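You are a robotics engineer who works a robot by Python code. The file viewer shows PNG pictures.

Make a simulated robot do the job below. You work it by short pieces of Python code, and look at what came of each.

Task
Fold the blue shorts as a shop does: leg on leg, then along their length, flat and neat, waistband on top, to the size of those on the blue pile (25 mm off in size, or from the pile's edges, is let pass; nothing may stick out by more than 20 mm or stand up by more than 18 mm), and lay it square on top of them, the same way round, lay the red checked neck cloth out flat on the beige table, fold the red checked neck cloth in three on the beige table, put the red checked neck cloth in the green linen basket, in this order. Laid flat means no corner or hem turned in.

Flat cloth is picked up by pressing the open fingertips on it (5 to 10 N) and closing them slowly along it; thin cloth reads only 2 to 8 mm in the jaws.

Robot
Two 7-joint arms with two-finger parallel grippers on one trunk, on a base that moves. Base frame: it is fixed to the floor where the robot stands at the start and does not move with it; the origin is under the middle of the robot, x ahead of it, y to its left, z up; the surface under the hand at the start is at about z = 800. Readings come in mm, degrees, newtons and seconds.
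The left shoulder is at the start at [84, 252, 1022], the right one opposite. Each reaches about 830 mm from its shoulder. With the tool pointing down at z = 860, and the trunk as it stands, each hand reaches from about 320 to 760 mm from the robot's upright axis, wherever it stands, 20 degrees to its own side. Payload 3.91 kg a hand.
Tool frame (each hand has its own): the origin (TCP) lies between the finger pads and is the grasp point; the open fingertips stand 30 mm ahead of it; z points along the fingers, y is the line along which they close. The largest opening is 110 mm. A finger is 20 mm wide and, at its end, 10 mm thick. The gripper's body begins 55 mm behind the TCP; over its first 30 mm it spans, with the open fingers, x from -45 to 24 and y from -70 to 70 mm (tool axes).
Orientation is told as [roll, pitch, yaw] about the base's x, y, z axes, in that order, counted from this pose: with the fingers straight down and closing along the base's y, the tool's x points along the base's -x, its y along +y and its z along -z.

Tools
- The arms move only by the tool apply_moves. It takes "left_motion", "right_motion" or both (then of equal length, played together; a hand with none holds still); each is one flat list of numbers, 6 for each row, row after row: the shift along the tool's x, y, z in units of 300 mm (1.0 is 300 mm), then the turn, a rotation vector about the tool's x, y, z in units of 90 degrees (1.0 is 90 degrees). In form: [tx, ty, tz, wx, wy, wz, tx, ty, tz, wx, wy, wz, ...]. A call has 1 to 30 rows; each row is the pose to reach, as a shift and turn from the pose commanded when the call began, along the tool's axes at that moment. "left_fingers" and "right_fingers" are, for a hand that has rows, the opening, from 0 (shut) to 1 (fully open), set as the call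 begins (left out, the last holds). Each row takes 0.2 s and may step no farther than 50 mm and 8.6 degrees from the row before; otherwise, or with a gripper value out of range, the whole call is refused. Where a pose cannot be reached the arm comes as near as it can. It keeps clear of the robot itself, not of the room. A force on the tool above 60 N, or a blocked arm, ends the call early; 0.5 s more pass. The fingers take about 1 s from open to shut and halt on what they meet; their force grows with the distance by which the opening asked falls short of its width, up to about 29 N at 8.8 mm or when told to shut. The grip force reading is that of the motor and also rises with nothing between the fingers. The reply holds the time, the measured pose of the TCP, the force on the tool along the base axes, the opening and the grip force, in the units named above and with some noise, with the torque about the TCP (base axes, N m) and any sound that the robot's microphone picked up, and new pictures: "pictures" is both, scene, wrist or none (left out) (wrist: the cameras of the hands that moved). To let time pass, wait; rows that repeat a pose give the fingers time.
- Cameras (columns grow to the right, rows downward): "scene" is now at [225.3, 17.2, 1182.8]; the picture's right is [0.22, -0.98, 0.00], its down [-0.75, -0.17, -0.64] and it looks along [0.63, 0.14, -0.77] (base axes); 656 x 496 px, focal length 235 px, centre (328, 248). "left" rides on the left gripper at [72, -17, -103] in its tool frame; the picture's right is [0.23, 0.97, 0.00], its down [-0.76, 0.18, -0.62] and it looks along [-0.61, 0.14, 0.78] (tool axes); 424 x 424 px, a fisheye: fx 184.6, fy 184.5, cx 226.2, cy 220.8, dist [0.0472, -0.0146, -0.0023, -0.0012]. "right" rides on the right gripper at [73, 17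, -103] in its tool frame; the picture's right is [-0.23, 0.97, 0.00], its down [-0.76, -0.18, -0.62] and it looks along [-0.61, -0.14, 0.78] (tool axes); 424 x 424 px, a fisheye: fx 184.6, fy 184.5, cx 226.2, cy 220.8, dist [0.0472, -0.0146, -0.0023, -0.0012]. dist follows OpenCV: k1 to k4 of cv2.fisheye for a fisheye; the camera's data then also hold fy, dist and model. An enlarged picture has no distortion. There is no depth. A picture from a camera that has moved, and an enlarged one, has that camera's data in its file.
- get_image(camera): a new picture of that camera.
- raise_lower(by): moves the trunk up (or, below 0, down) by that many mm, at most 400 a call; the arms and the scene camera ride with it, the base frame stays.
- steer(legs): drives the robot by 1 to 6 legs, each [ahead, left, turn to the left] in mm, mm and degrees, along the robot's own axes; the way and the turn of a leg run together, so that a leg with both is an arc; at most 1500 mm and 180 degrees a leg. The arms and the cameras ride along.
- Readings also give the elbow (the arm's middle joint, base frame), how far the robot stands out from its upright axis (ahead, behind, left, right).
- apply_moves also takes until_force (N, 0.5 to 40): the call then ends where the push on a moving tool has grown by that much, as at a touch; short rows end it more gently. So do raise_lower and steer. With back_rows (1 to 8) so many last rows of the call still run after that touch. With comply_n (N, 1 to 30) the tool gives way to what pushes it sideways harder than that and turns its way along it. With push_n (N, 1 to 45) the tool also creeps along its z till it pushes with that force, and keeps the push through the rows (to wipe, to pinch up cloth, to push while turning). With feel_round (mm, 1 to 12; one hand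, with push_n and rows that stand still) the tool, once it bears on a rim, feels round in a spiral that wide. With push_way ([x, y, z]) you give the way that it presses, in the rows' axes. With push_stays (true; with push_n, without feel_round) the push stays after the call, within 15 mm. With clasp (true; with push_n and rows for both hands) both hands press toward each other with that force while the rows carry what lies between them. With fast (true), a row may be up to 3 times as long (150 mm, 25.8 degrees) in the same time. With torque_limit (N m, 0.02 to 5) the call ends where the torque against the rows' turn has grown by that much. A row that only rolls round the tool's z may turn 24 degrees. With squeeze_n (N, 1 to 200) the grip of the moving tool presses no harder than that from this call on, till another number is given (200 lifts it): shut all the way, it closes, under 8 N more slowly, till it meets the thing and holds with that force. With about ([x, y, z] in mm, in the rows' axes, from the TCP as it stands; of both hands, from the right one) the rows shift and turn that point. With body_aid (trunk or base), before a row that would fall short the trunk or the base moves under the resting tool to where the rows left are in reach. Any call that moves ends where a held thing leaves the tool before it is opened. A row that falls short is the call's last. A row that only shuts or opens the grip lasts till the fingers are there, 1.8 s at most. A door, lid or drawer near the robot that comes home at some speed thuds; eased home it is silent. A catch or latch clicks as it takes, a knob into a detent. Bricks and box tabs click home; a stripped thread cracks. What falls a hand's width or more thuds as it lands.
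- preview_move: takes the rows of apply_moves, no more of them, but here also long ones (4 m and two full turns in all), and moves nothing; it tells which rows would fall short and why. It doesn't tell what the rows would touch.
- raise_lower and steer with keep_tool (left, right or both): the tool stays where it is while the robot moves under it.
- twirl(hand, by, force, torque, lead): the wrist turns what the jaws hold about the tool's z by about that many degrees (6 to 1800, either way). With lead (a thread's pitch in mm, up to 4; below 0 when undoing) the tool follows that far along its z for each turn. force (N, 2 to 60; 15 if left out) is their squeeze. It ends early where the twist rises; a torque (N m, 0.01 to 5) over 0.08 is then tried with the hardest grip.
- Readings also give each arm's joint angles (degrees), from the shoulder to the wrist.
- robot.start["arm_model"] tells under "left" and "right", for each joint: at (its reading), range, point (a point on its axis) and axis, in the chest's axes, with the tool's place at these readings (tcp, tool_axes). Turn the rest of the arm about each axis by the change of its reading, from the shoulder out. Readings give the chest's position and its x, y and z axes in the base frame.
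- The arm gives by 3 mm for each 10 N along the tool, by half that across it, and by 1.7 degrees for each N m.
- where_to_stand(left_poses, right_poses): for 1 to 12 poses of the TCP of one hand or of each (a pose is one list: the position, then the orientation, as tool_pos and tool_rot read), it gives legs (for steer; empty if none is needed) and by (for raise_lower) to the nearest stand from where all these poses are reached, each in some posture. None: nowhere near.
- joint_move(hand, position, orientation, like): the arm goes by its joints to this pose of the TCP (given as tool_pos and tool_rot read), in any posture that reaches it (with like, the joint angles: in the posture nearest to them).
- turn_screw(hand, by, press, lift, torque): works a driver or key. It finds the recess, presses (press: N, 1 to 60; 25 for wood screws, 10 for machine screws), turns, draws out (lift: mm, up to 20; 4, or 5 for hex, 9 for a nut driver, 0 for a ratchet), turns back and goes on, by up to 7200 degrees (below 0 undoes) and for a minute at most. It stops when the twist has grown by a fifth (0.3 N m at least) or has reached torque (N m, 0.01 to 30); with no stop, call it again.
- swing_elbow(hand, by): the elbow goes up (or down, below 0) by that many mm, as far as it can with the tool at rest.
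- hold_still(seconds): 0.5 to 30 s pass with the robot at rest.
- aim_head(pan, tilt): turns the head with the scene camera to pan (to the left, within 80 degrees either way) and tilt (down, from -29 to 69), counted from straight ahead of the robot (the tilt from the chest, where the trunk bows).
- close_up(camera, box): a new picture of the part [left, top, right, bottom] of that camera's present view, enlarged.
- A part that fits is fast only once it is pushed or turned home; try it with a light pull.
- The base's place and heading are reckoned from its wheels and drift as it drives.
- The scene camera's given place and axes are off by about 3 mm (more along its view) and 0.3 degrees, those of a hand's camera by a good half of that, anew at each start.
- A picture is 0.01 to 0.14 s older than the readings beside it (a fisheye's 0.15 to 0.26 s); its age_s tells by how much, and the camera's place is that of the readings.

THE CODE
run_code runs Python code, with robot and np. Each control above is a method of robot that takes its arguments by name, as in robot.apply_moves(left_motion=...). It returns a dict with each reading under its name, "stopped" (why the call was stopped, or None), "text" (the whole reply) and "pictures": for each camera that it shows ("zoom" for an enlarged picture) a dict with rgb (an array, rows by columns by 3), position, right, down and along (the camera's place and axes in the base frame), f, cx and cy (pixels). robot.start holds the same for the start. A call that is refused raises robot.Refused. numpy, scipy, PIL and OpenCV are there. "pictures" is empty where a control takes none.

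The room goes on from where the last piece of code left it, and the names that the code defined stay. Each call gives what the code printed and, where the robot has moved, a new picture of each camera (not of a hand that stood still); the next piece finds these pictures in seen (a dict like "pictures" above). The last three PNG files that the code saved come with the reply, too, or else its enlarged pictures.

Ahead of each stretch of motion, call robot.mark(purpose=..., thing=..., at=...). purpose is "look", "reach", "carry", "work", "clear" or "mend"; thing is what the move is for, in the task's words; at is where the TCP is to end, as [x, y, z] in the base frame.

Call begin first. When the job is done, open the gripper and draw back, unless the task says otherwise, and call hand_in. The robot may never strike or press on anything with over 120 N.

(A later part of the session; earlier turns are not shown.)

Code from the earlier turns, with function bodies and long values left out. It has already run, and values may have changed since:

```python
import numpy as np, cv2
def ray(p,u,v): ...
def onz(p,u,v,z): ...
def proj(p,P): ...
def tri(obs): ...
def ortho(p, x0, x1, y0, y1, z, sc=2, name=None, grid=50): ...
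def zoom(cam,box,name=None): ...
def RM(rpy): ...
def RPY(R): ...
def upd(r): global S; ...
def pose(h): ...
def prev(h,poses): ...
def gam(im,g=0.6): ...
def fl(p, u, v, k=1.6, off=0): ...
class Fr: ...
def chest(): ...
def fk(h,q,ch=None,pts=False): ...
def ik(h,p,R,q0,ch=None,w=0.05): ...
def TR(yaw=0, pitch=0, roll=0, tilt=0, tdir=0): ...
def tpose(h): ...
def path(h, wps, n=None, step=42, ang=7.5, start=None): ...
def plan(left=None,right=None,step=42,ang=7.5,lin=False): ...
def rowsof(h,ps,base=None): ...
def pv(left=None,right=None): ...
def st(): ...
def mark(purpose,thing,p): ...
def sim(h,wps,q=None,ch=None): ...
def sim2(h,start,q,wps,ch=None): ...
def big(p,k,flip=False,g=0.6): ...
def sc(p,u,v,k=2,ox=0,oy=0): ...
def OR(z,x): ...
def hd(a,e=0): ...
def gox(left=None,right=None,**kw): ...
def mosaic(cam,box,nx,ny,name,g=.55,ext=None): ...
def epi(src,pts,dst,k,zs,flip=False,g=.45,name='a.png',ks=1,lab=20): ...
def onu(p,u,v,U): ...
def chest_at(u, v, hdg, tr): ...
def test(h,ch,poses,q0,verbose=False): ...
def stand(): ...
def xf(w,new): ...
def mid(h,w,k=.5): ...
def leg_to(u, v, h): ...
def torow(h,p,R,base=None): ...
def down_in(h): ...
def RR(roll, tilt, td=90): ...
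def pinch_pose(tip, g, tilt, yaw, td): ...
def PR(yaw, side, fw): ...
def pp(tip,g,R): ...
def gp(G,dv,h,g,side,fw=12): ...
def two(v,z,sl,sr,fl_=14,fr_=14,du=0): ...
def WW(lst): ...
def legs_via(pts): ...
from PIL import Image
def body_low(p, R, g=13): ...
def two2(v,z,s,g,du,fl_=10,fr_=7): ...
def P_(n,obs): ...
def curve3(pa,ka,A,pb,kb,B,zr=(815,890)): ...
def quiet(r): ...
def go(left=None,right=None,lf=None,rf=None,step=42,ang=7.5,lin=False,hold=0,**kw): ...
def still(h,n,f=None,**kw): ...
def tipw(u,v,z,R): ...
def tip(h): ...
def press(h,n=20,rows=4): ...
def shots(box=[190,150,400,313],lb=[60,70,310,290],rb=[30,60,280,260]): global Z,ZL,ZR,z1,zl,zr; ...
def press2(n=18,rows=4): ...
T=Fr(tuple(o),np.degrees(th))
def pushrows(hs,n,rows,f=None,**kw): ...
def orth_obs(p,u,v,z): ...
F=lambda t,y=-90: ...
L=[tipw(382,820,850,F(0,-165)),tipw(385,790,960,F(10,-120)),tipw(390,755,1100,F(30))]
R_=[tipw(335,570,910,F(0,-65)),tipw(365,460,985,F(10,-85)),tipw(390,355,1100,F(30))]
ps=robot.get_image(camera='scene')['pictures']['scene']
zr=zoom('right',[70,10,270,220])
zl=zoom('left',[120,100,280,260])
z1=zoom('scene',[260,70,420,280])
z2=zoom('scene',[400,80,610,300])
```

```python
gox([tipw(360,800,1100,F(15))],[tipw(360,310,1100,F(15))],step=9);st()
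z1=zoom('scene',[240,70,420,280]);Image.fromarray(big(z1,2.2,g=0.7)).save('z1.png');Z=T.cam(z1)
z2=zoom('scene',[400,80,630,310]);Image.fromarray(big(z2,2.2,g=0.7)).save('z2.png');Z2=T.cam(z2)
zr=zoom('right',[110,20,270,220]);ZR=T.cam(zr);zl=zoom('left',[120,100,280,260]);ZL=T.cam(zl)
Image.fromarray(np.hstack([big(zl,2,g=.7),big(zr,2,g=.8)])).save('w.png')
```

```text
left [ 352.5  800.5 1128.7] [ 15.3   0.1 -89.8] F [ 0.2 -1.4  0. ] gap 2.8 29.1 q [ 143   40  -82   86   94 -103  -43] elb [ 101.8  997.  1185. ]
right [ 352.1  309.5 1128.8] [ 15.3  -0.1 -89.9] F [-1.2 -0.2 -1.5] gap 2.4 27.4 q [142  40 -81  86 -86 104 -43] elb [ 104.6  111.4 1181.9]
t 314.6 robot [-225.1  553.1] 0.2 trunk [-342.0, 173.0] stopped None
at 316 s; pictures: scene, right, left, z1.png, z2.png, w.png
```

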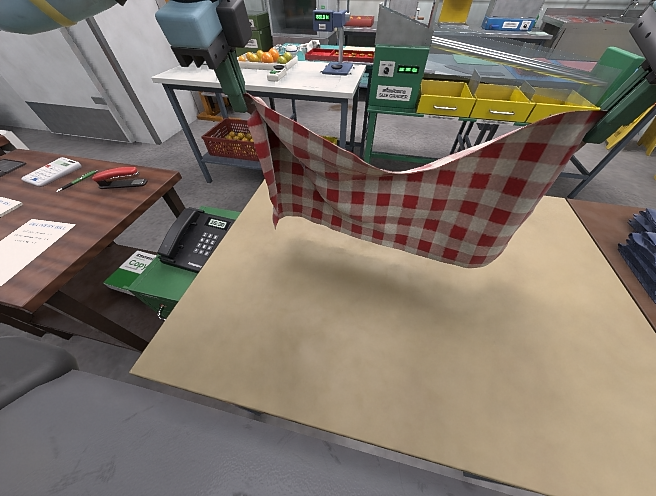

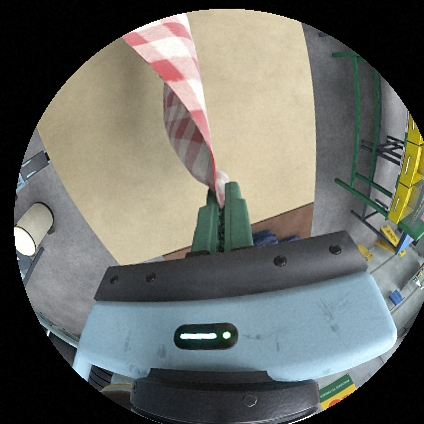

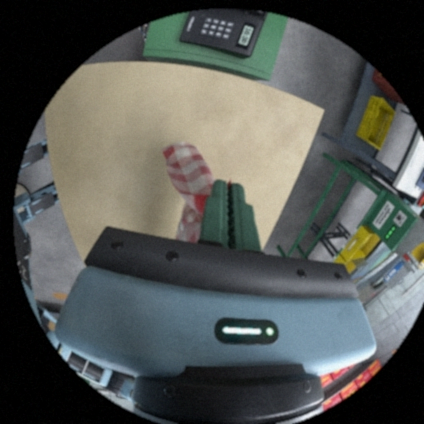

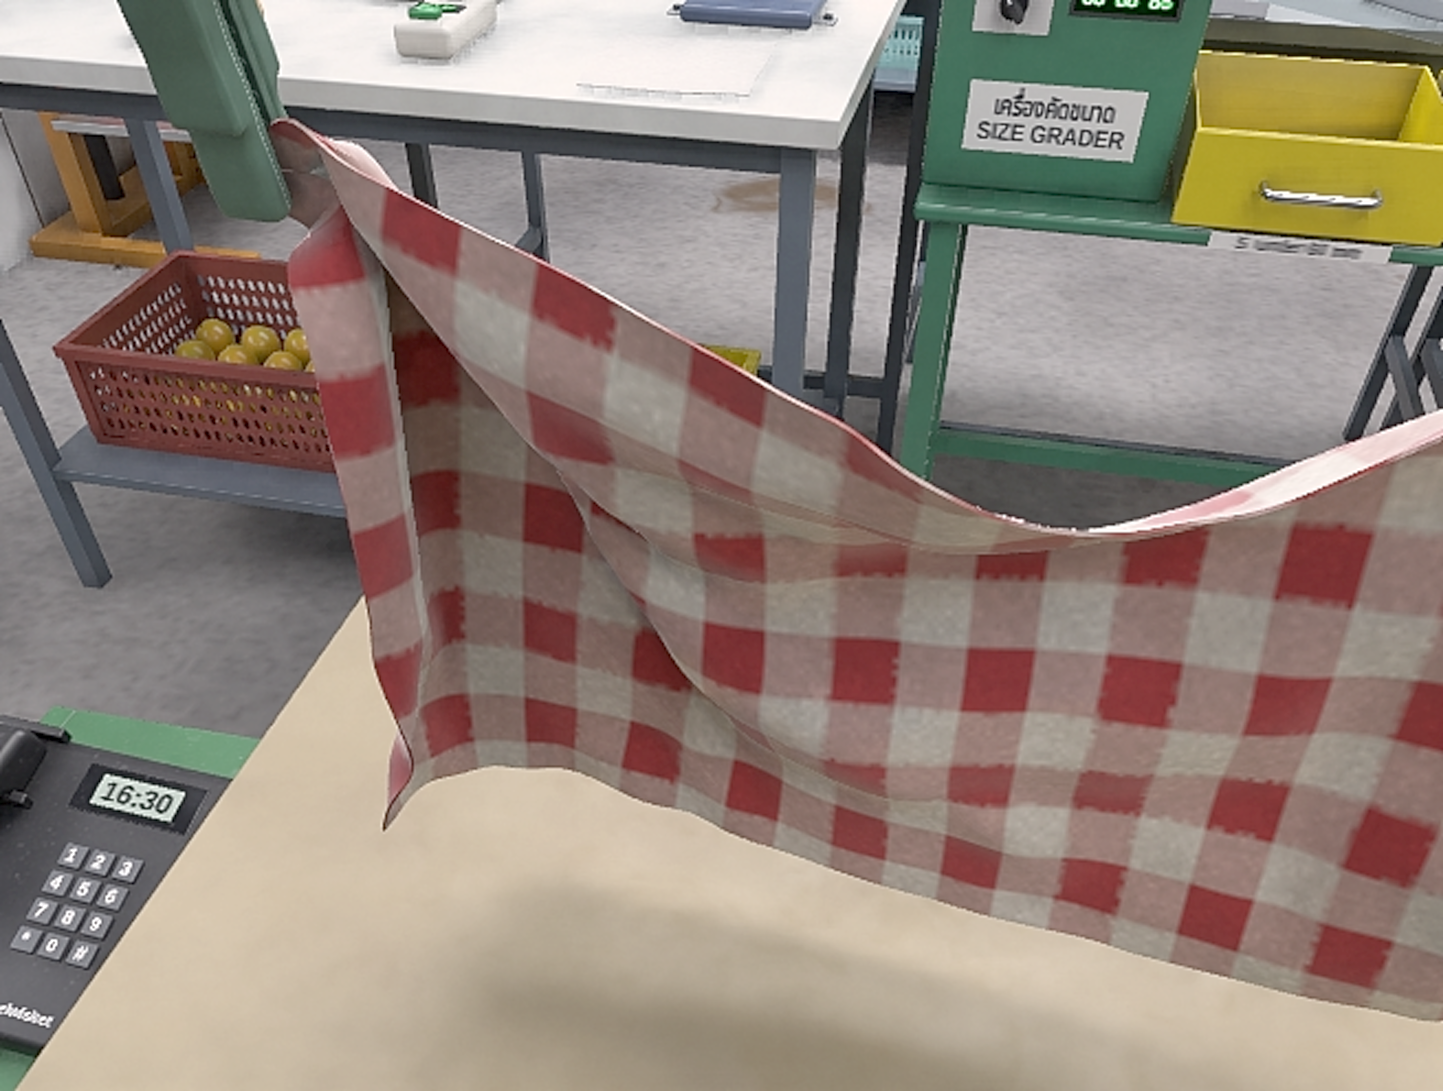

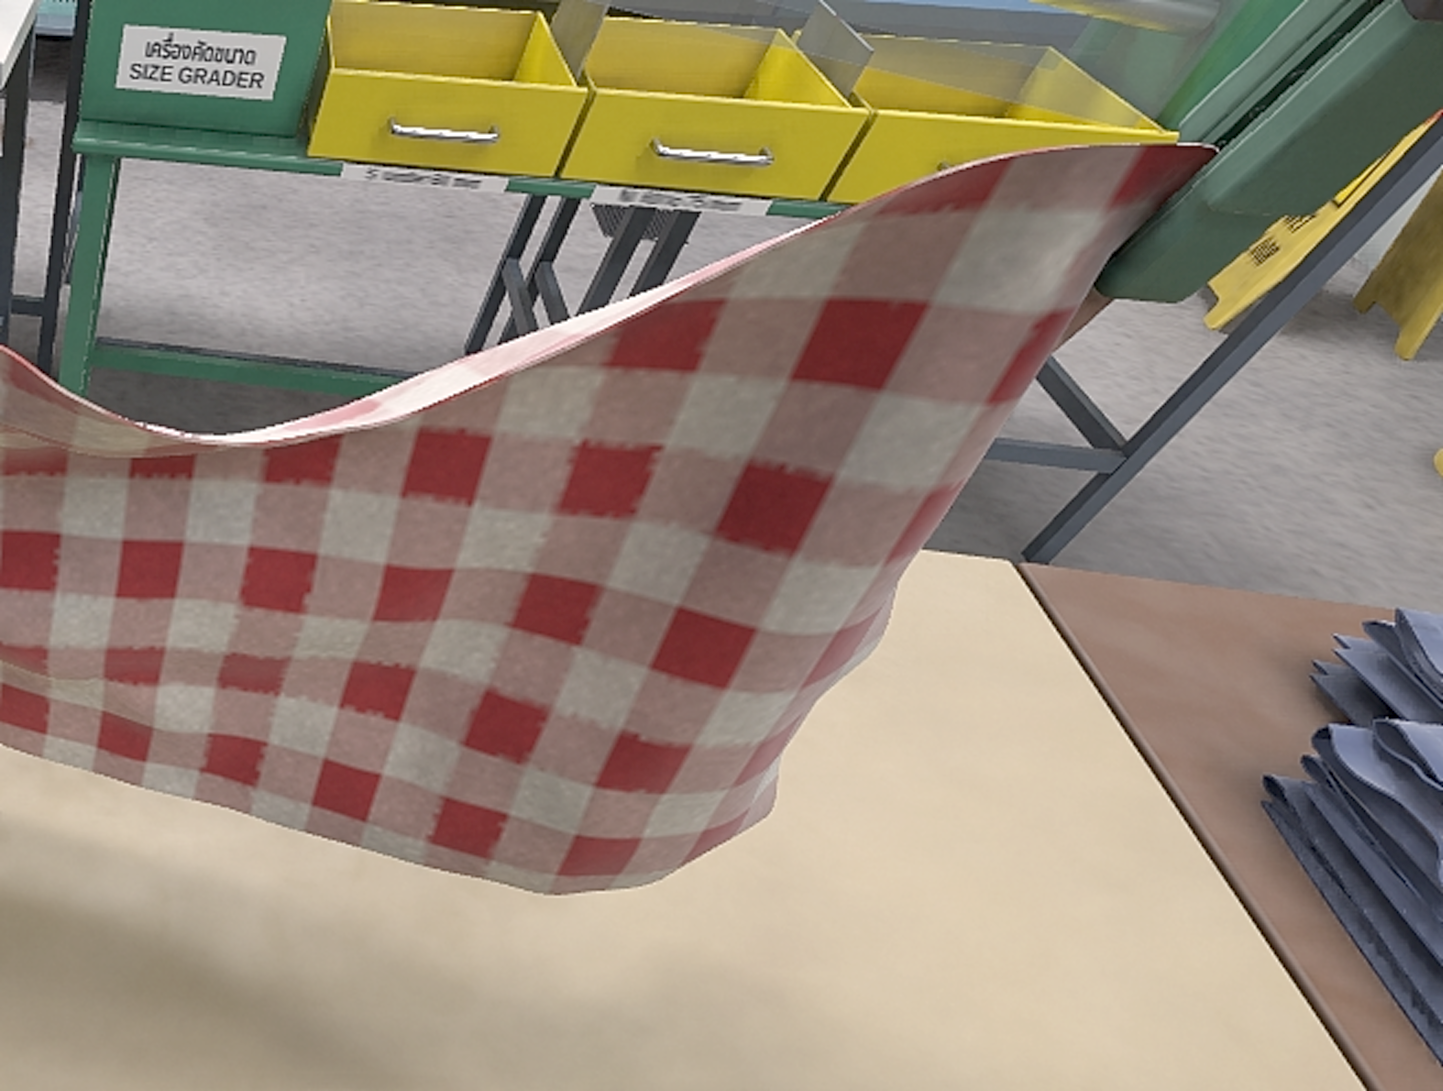

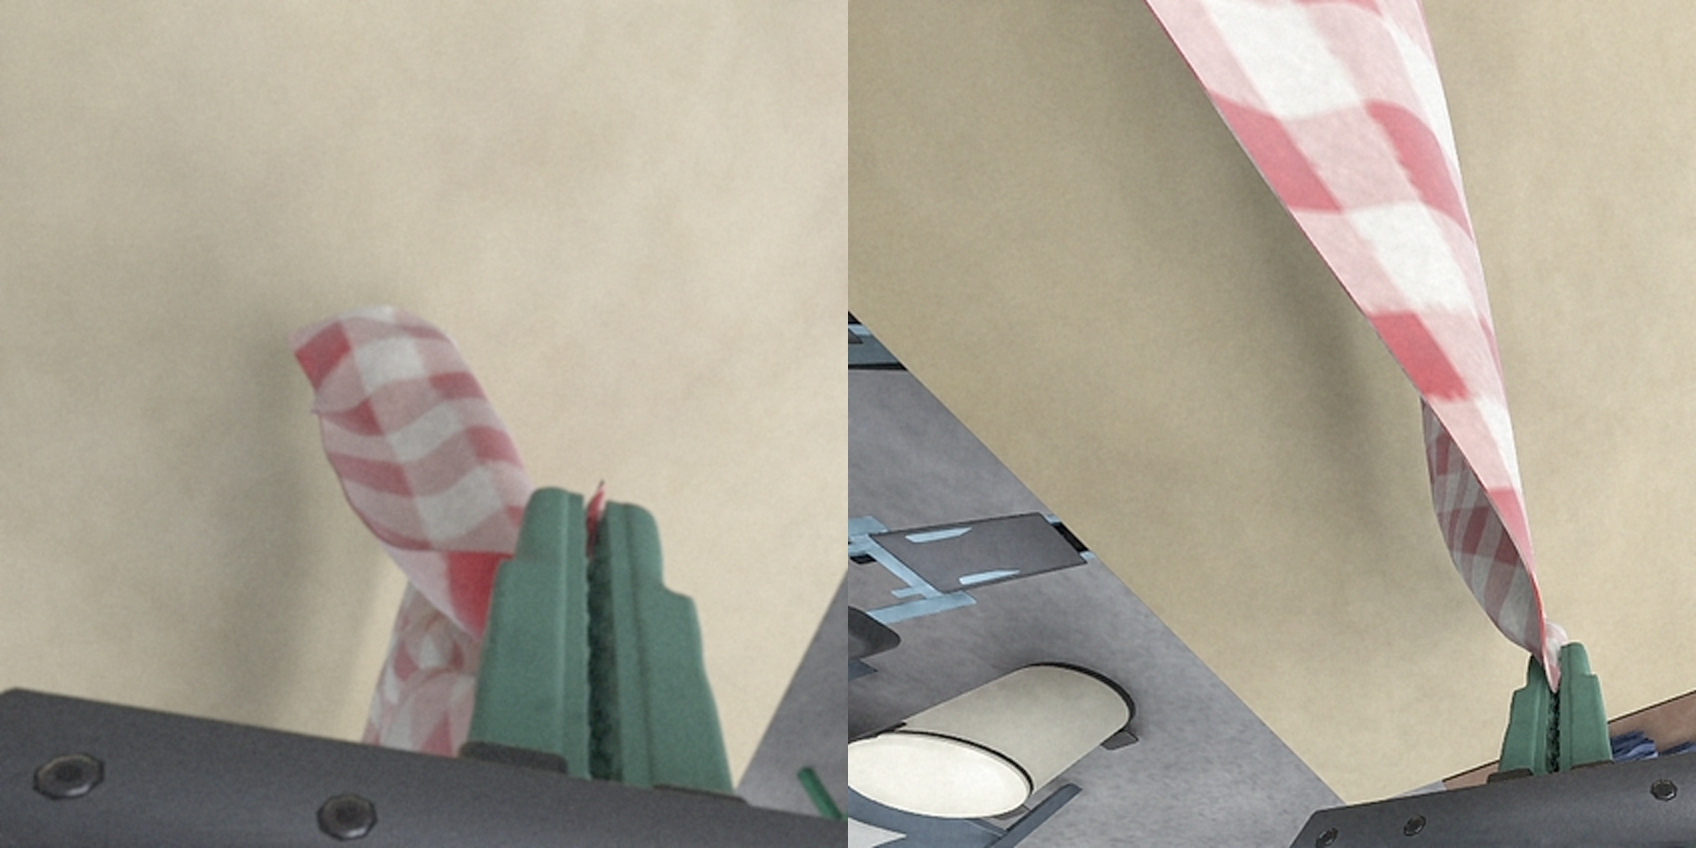

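```python
def both(u,z,t,s=253,c=555): return tipw(u,c+s,z+4,F(t)),tipw(u,c-s,z,F(t))
seq=[both(250,1105,15),both(150,1098,12),both(138,1078,10)]
seq2=[both(165,1052,8),both(240,1005,4),both(345,915,-5),both(410,845,-10)]
print(pv([x[0] for x in seq+seq2+[both(436,808,-12)]],[x[1] for x in seq+seq2+[both(436,808,-12)]]))
```

```text
every row is in reach
at 316 s; pictures: scene
```

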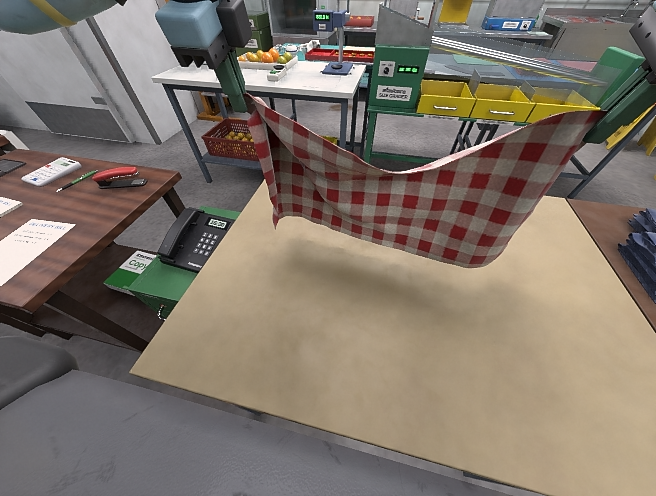

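```python
print([onu(*sc(Z,*a,2.2),u).round() for a,u in[((385,828),320),((900,890),345),((560,768),350)]],[onu(*sc(Z2,*a,2.2),u).round() for a,u in[((560,893),345),((772,815),380)]])
mark('work','red checked neck cloth',[442,302,838])
w=seq+seq2
r=gox([x[0] for x in w],[x[1] for x in w],step=26);st()
z1=zoom('scene',[200,170,580,420]);Image.fromarray(big(z1,2.2,g=0.8)).save('z1.png');Z=T.cam(z1)
```

```text
[array([320., 794., 862.]), array([345., 570., 850.]), array([350., 721., 886.])] [array([345., 334., 821.]), array([380., 255., 857.])]
left [414.9 808.2 878.5] [-10.2   0.  -90.1] F [-0.1  0.5  0.2] gap 2.8 29.5 q [121  26 -92  53  96 -97 -62] elb [ 161.9  923.  1075.1]
right [414.3 302.3 873.8] [-10.    0.3 -89.9] F [ 0.3 -0.3  1.2] gap 2.4 27.4 q [120  26 -90  54 -86  97 -62] elb [ 163.1  182.7 1070. ]
t 321.8 robot [-225.2  553. ] 0.2 trunk [-342.0, 173.0] stopped None
at 322 s; pictures: scene, right, left, z1.png
```

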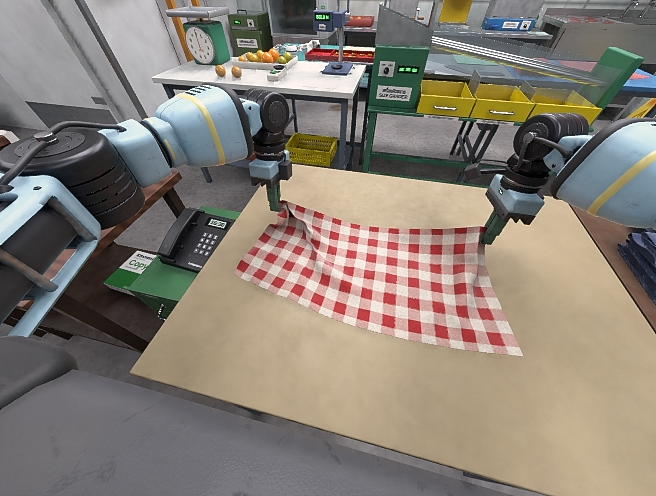

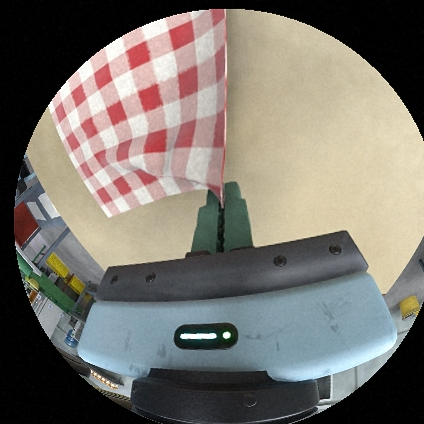

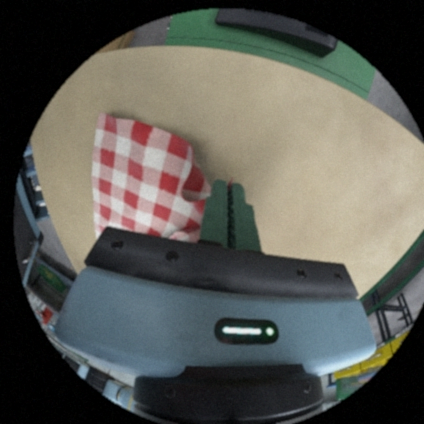

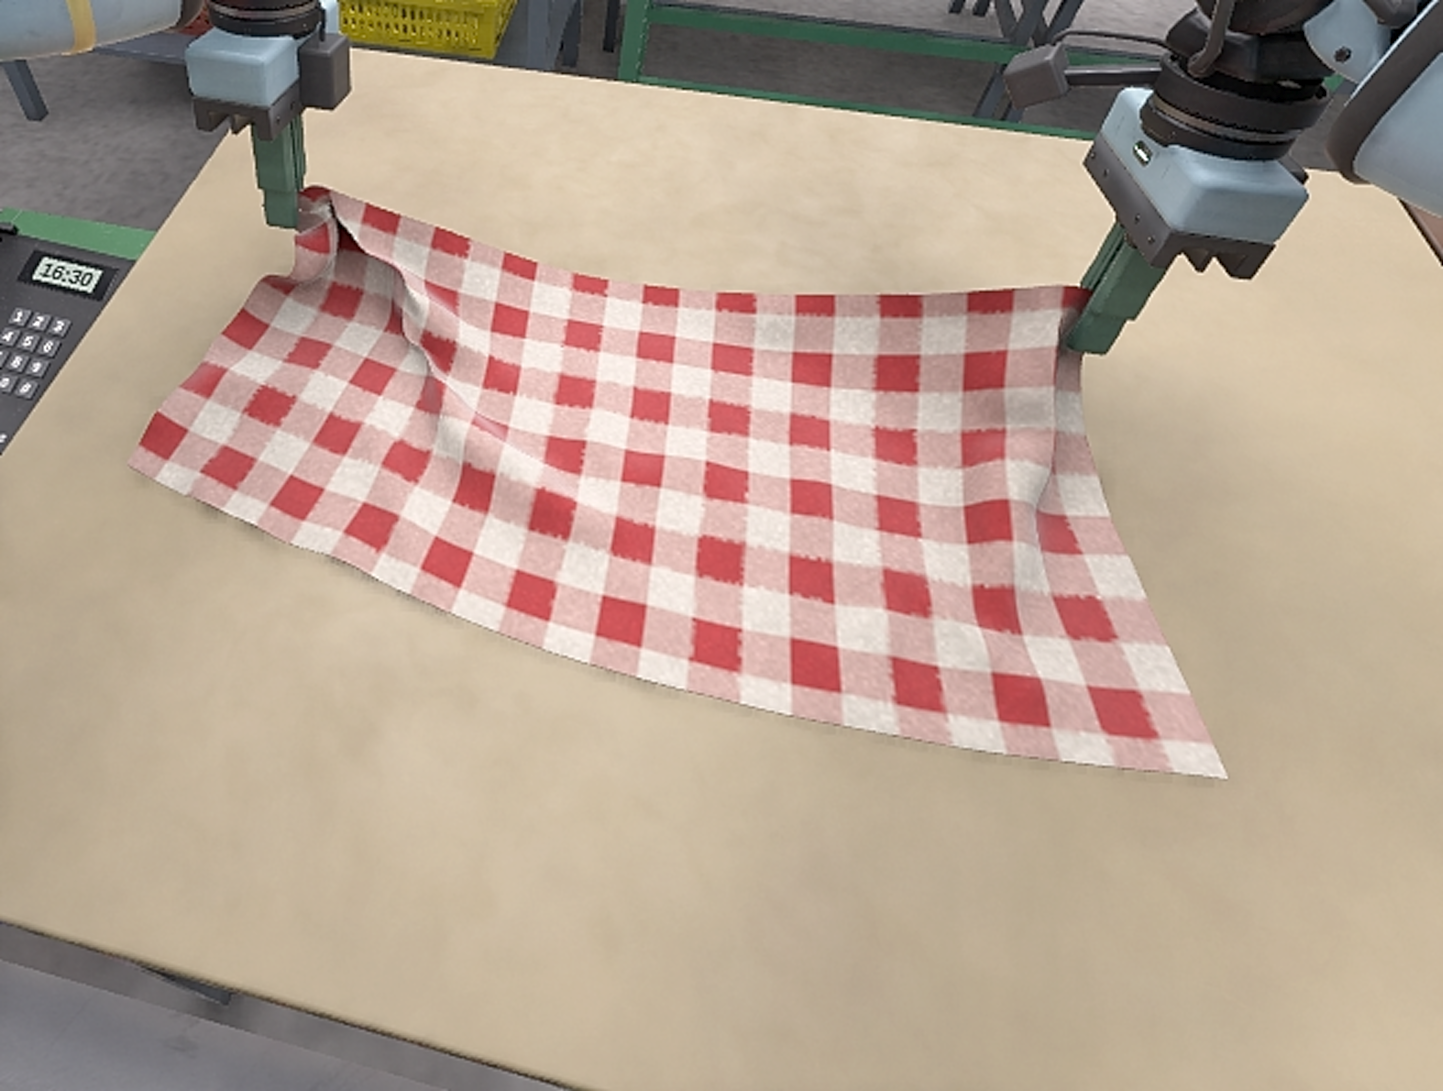

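```python
Image.fromarray(ortho(Z,100,500,220,920,802,2,None,50)).save('o.png')
print([onz(*sc(Z,*a,2.2),802).round() for a in[(128,465),(1228,778),(640,678),(262,278)]])
```

```text
[array([226., 844., 802.]), array([181., 260., 802.]), array([166., 533., 802.]), array([393., 827., 802.])]
at 322 s; pictures: o.png
```

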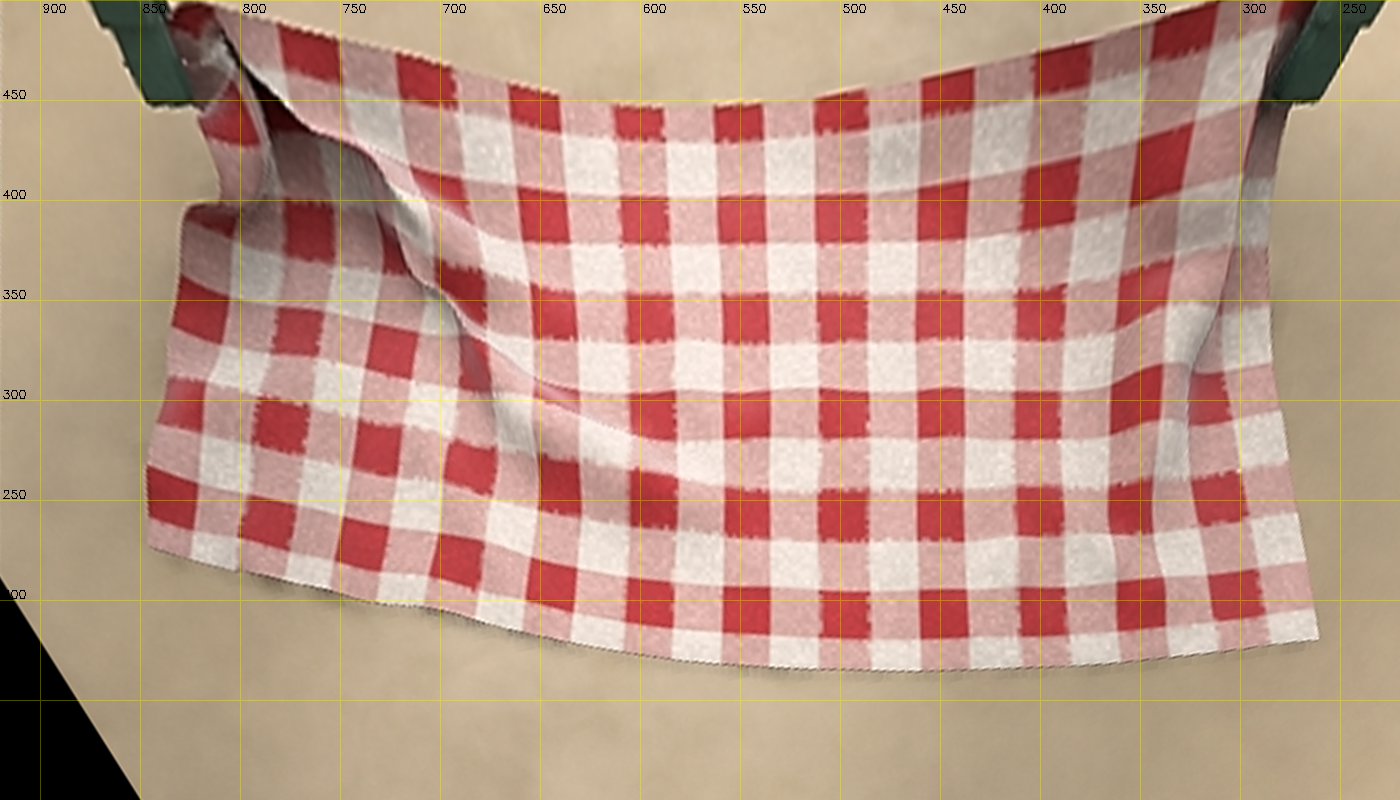

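```python
gox([tipw(426,813,828,F(-11)),tipw(434,818,811,F(-12))],[tipw(426,297,824,F(-11)),tipw(436,292,805,F(-12))],step=12)
mark('clear','red checked neck cloth',[440,270,930])
gox([tipw(436,820,812,F(-12)),tipw(438,828,816,F(-10))],[tipw(438,290,806,F(-12)),tipw(440,284,810,F(-10))],lf=36,rf=36,step=3,squeeze_n=200)
gox([tipw(435,850,905,F(0))],[tipw(435,262,900,F(0))],step=30);st()
z1=zoom('scene',[200,170,580,420]);Image.fromarray(big(z1,2.2,g=0.8)).save('z1.png');Z=T.cam(z1)
Image.fromarray(ortho(Z,100,500,220,920,802,2,None,50)).save('o.png')
zl=zoom('left',[60,60,300,260]);zr=zoom('right',[60,60,300,260]);ZL=T.cam(zl);ZR=T.cam(zr)
Image.fromarray(np.hstack([big(zl,2,g=.7),big(zr,2,g=.8)])).save('w.png')
```

```text
left [434.3 849.6 935.4] [  0.2   0.1 -90. ] F [-0.3 -0.5 -0.2] gap 35.7 0.0 q [126  32 -91  59  92 -94 -64] elb [ 145.2  957.6 1103.9]
right [434.9 262.3 929.3] [  0.1   0.1 -90. ] F [ 0.3 -0.2  0.2] gap 35.3 0.1 q [125  32 -89  59 -89  94 -63] elb [ 147.7  150.1 1098.1]
t 326.5 robot [-225.1  553.1] 0.2 trunk [-342.0, 173.0] stopped None
at 327 s; pictures: scene, right, left, z1.png, o.png, w.png
```

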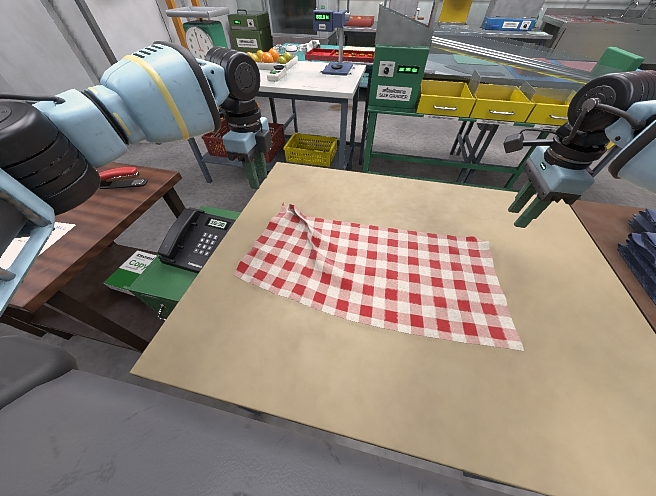

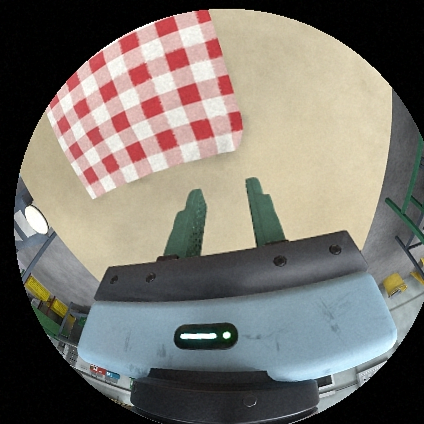

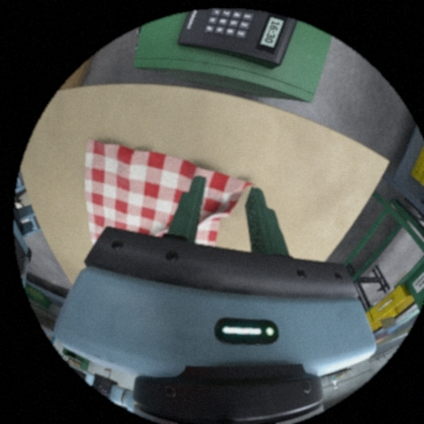

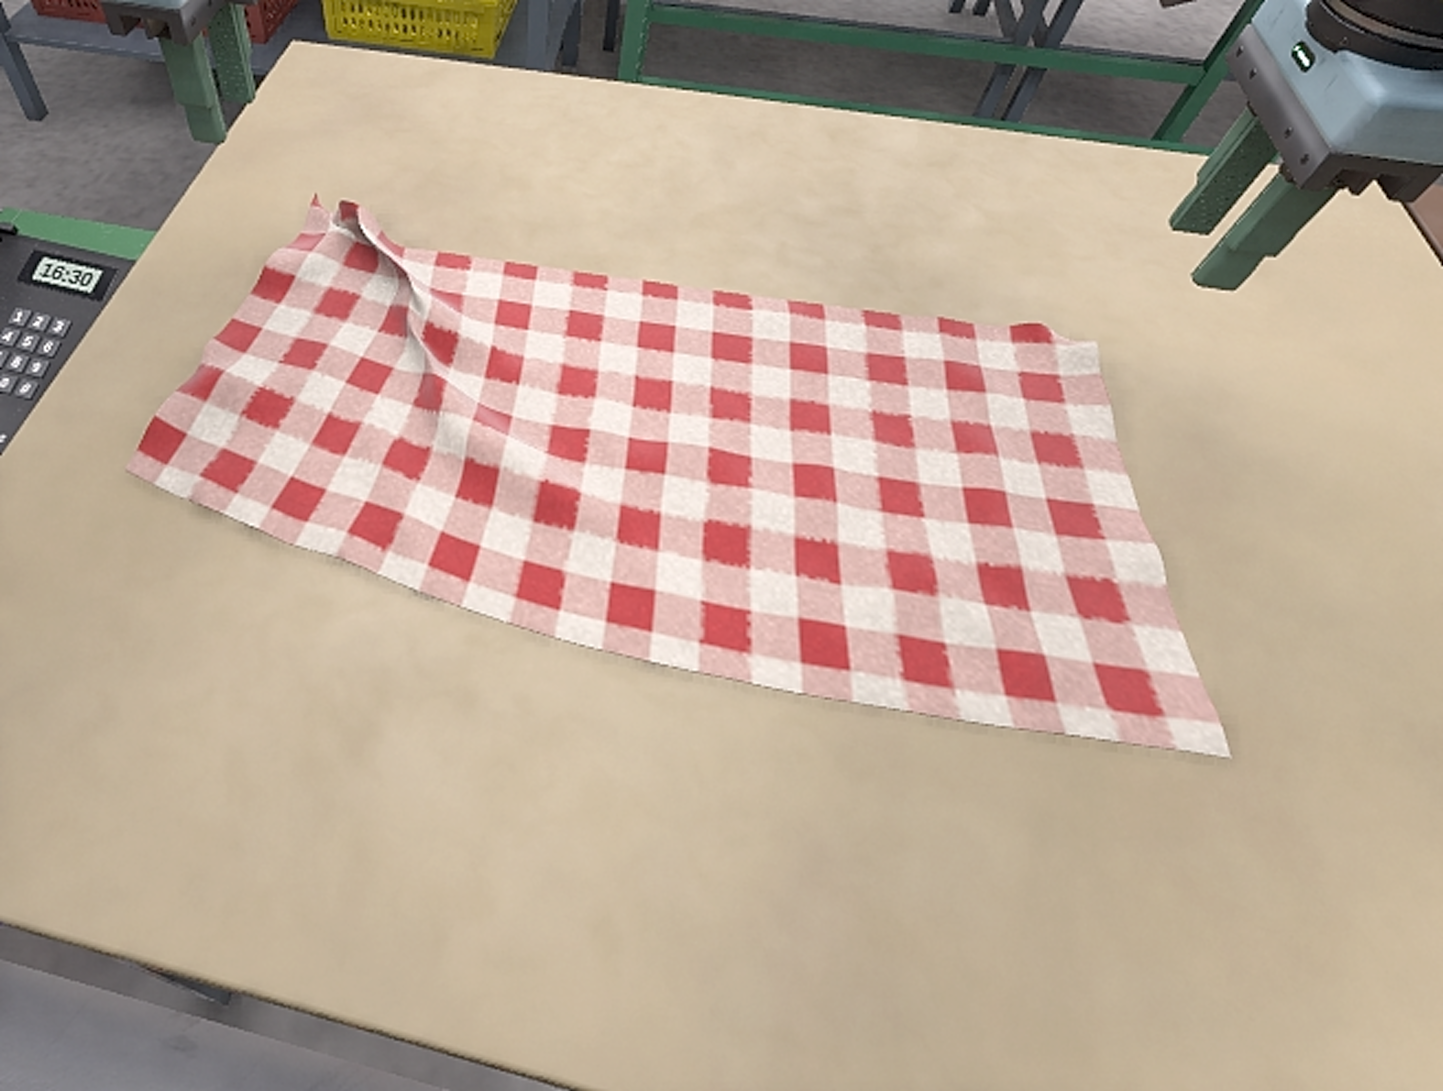

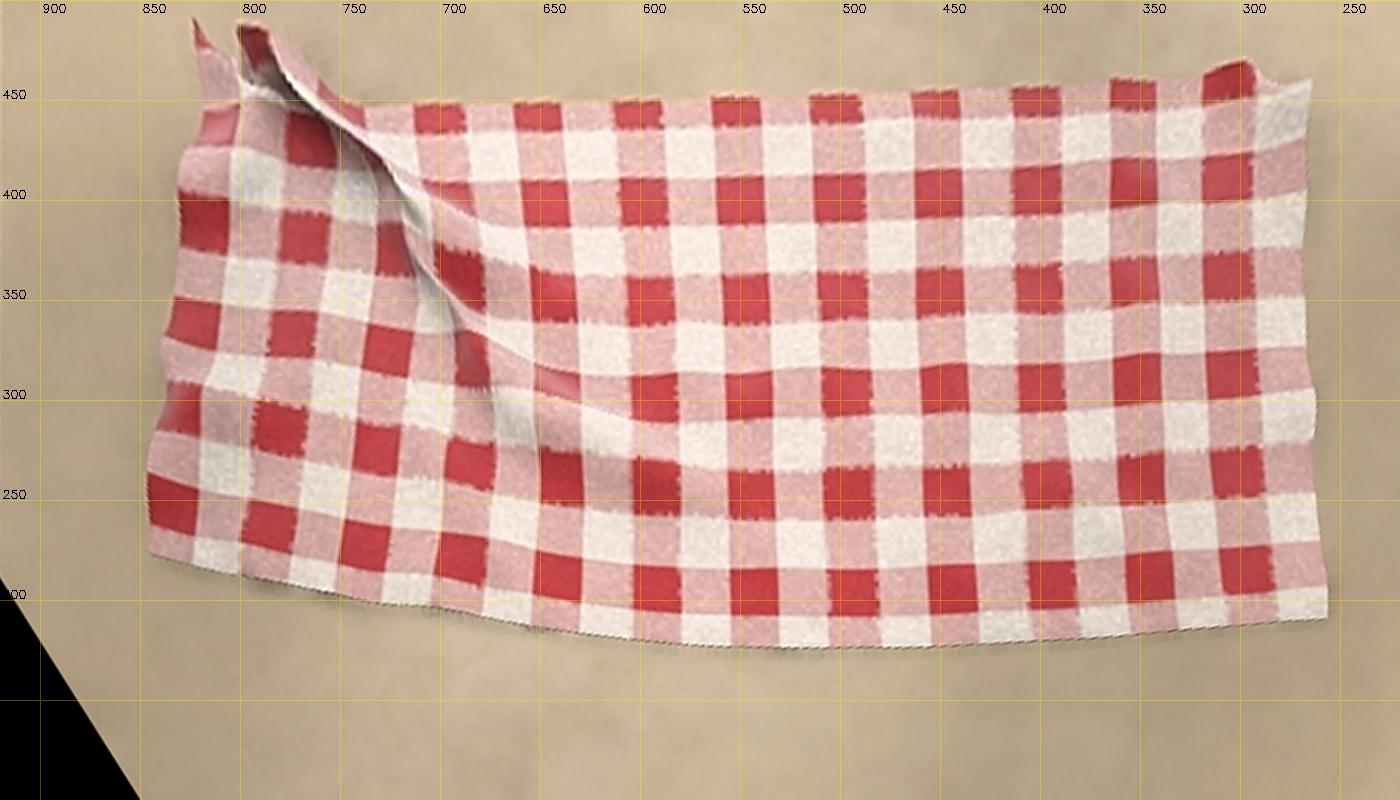

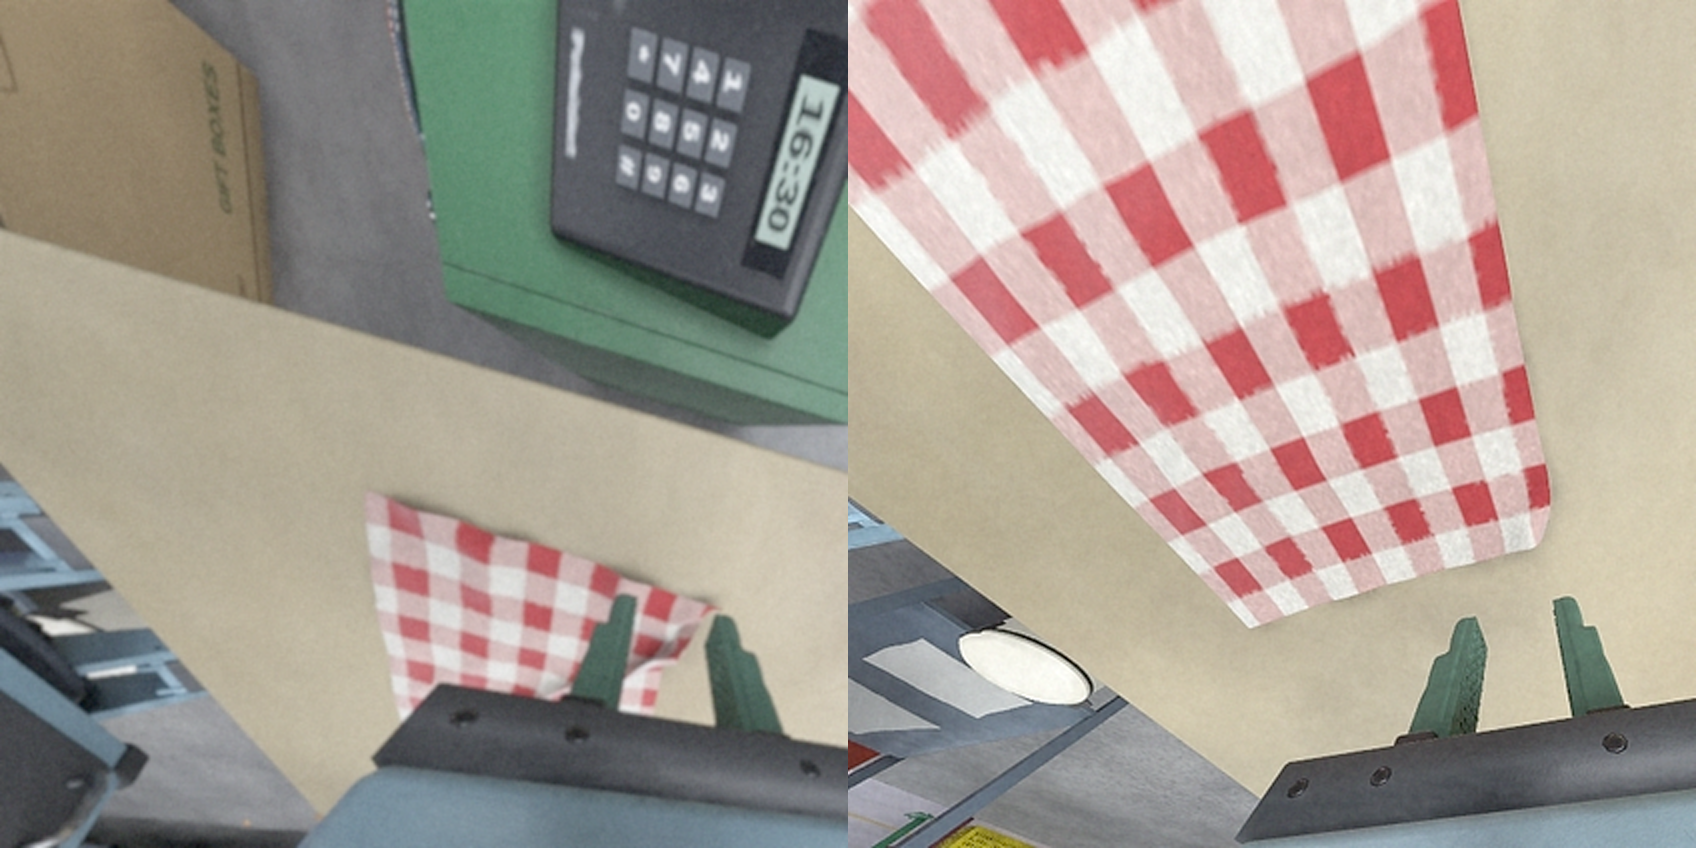

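```python
zr=zoom('right',[200,100,270,170]);ZR=T.cam(zr);zl=zoom('left',[180,165,270,255]);ZL=T.cam(zl)
Image.fromarray(np.hstack([big(zl,2,g=.7),big(zr,2,g=.9)])).save('w.png')
z1=zoom('scene',[262,192,342,252]);Z=T.cam(z1);z2=zoom('scene',[455,222,515,267]);Z2=T.cam(z2)
Image.fromarray(np.hstack([big(z1,1.4,g=.8),big(z2,1.4,g=.8)])).save('z1.png')
```

```text
at 327 s; pictures: w.png, z1.png
```

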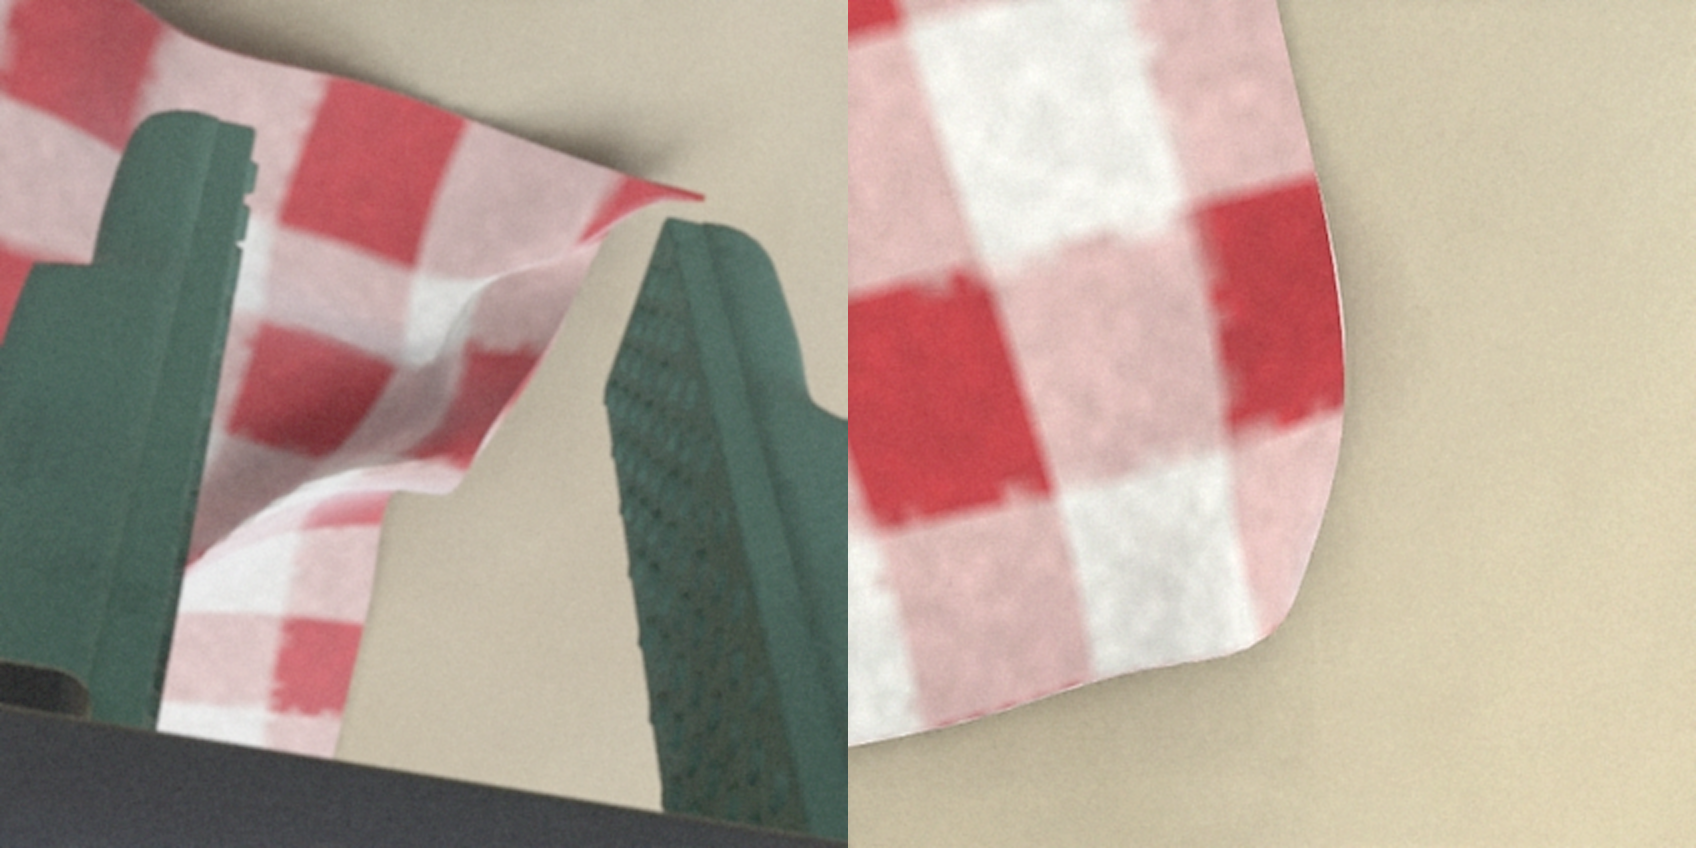

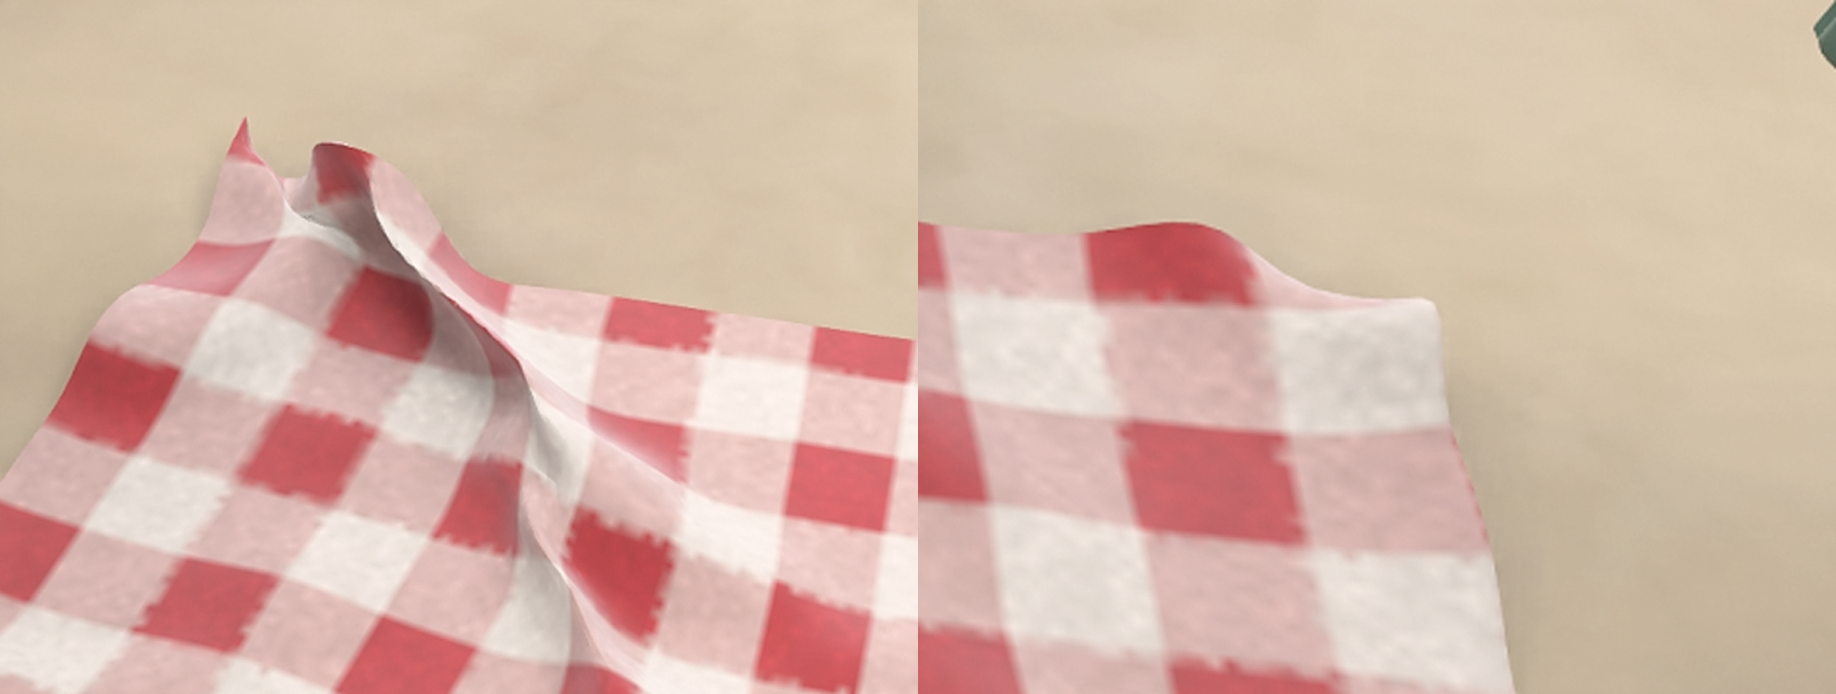

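```python
P_('B crease side end',[sc(Z2,1436,303,1.4,918),sc(ZR,1263,641,2,848)])
P_('white cell near-out',[sc(Z2,1450,428,1.4,918),sc(ZR,1092,680,2,848)])
P_('white cell inner far',[sc(Z2,1268,305,1.4,918),sc(ZR,1228,450,2,848)])
P_('white cell inner near',[sc(Z2,1285,432,1.4,918),sc(ZR,1055,495,2,848)])
P_('red2 edge outer',[sc(Z2,1238,240,1.4,918),sc(ZR,1342,408,2,848)])
P_('red2 edge inner',[sc(Z2,1085,233,1.4,918),sc(ZR,1315,178,2,848)])
P_('red3 inner',[sc(Z2,1120,420,1.4,918),sc(ZR,990,275,2,848)])
print('A')
P_('A tip',[sc(Z,246,117,1.4),sc(ZL,704,197,2)])
P_('A red/pink edge',[sc(Z,227,157,1.4),sc(ZL,625,176,2)])
P_('A fold top',[sc(Z,374,155,1.4),sc(ZL,468,467,2)])
P_('A valley',[sc(Z,303,178,1.4),sc(ZL,543,347,2)])
P_('A side red',[sc(Z,198,241,1.4),sc(ZL,467,122,2)])
P_('A side red2',[sc(Z,143,283,1.4),sc(ZL,330,76,2)])
```

```text
B crease side end [448. 268. 811.] [1.5 1.5]
white cell near-out [426. 267. 806.] [1.9 1.9]
white cell inner far [449. 290. 804.] [2.4 2.4]
white cell inner near [427. 288. 798.] [2.2 2.2]
red2 edge outer [463. 291. 804.] [2.9 2.9]
red2 edge inner [464. 314. 799.] [2.6 2.6]
red3 inner [425. 312. 796.] [2.3 2.3]
A
A tip [484. 817. 809.] [0.6 0.6]
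A red/pink edge [471. 818. 807.] [1.3 1.3]
A fold top [457. 773. 827.] [0.9 0.9]
A valley [463. 792. 814.] [4.1 4.1]
A side red [447. 817. 800.] [1.1 1.1]
A side red2 [425. 822. 805.] [1.2 1.2]
at 327 s; pictures: none, as the robot has not moved
```

```python
def inner_pose(c,g,yaw,tilt,az):
    # c: centre of the inner fingertip; az: heading from the inner to the outer finger; tilt raises the outer one
    R=TR(yaw,tilt=tilt,tdir=az);d=np.array([np.cos(np.radians(az)),np.sin(np.radians(az)),0]);y=R[:,1]*np.sign(R[:,1]@d)
    return np.array(c,float)-30*R[:,2]+(g/2+5)*y,R
def keepz(h,w):
    return w
mark('work','red checked neck cloth',[287,836,833])
Lw=[tipw(350,820,850,TR(-94)),tipw(342,817,805,TR(-94.6))]
Rw=[inner_pose([428,296,845],18,-127,25,-37),inner_pose([430,296,803],18,-127,25,-37)]
gox(Lw,Rw,lf=90,rf=18,step=30)
pushrows(['left','right'],5,3)
zl_=tip('left')[2]
p,R=tpose('right');d=np.array([np.cos(np.radians(-37)),np.sin(np.radians(-37)),0]);y=R[:,1]*np.sign(R[:,1]@d);c=p+30*R[:,2]-14*y;print(c)
zr=zoom('right',[170,130,290,250]);a=big(zr,1.6,g=.9)
Rw=[inner_pose(c-8*d+[0,0,-.3],18,-127,19,-37),inner_pose(c-16*d+[0,0,-1],18,-127,9,-37),inner_pose(c-22*d+[0,0,-1.8],18,-127,0,-37)]
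Lw=[tipw(342-55*f,817+19*f,zl_,TR(-94.6+8.6*f)) for f in(.2,.4,.6)]
r=go(Lw,Rw,step=6,ang=4,push_n=5);print(tip('left'),tip('right'))
zr=zoom('right',[170,130,290,250]);Image.fromarray(np.hstack([a,big(zr,1.6,g=.9)])).save('w.png')
```

```text
left [342.8 817.7 803. ] [ 0.4 -0.3  5.3] gap 89.9 0.0
right [441.9 286.9 806.1] [-2.6 -0.3  5.5] gap 18.2 0.1
[431.7 294.5 800.2]
[309.8 828.1 803.5] [425.6 298.6 797.6]
at 332 s; pictures: scene, right, left, w.png
```

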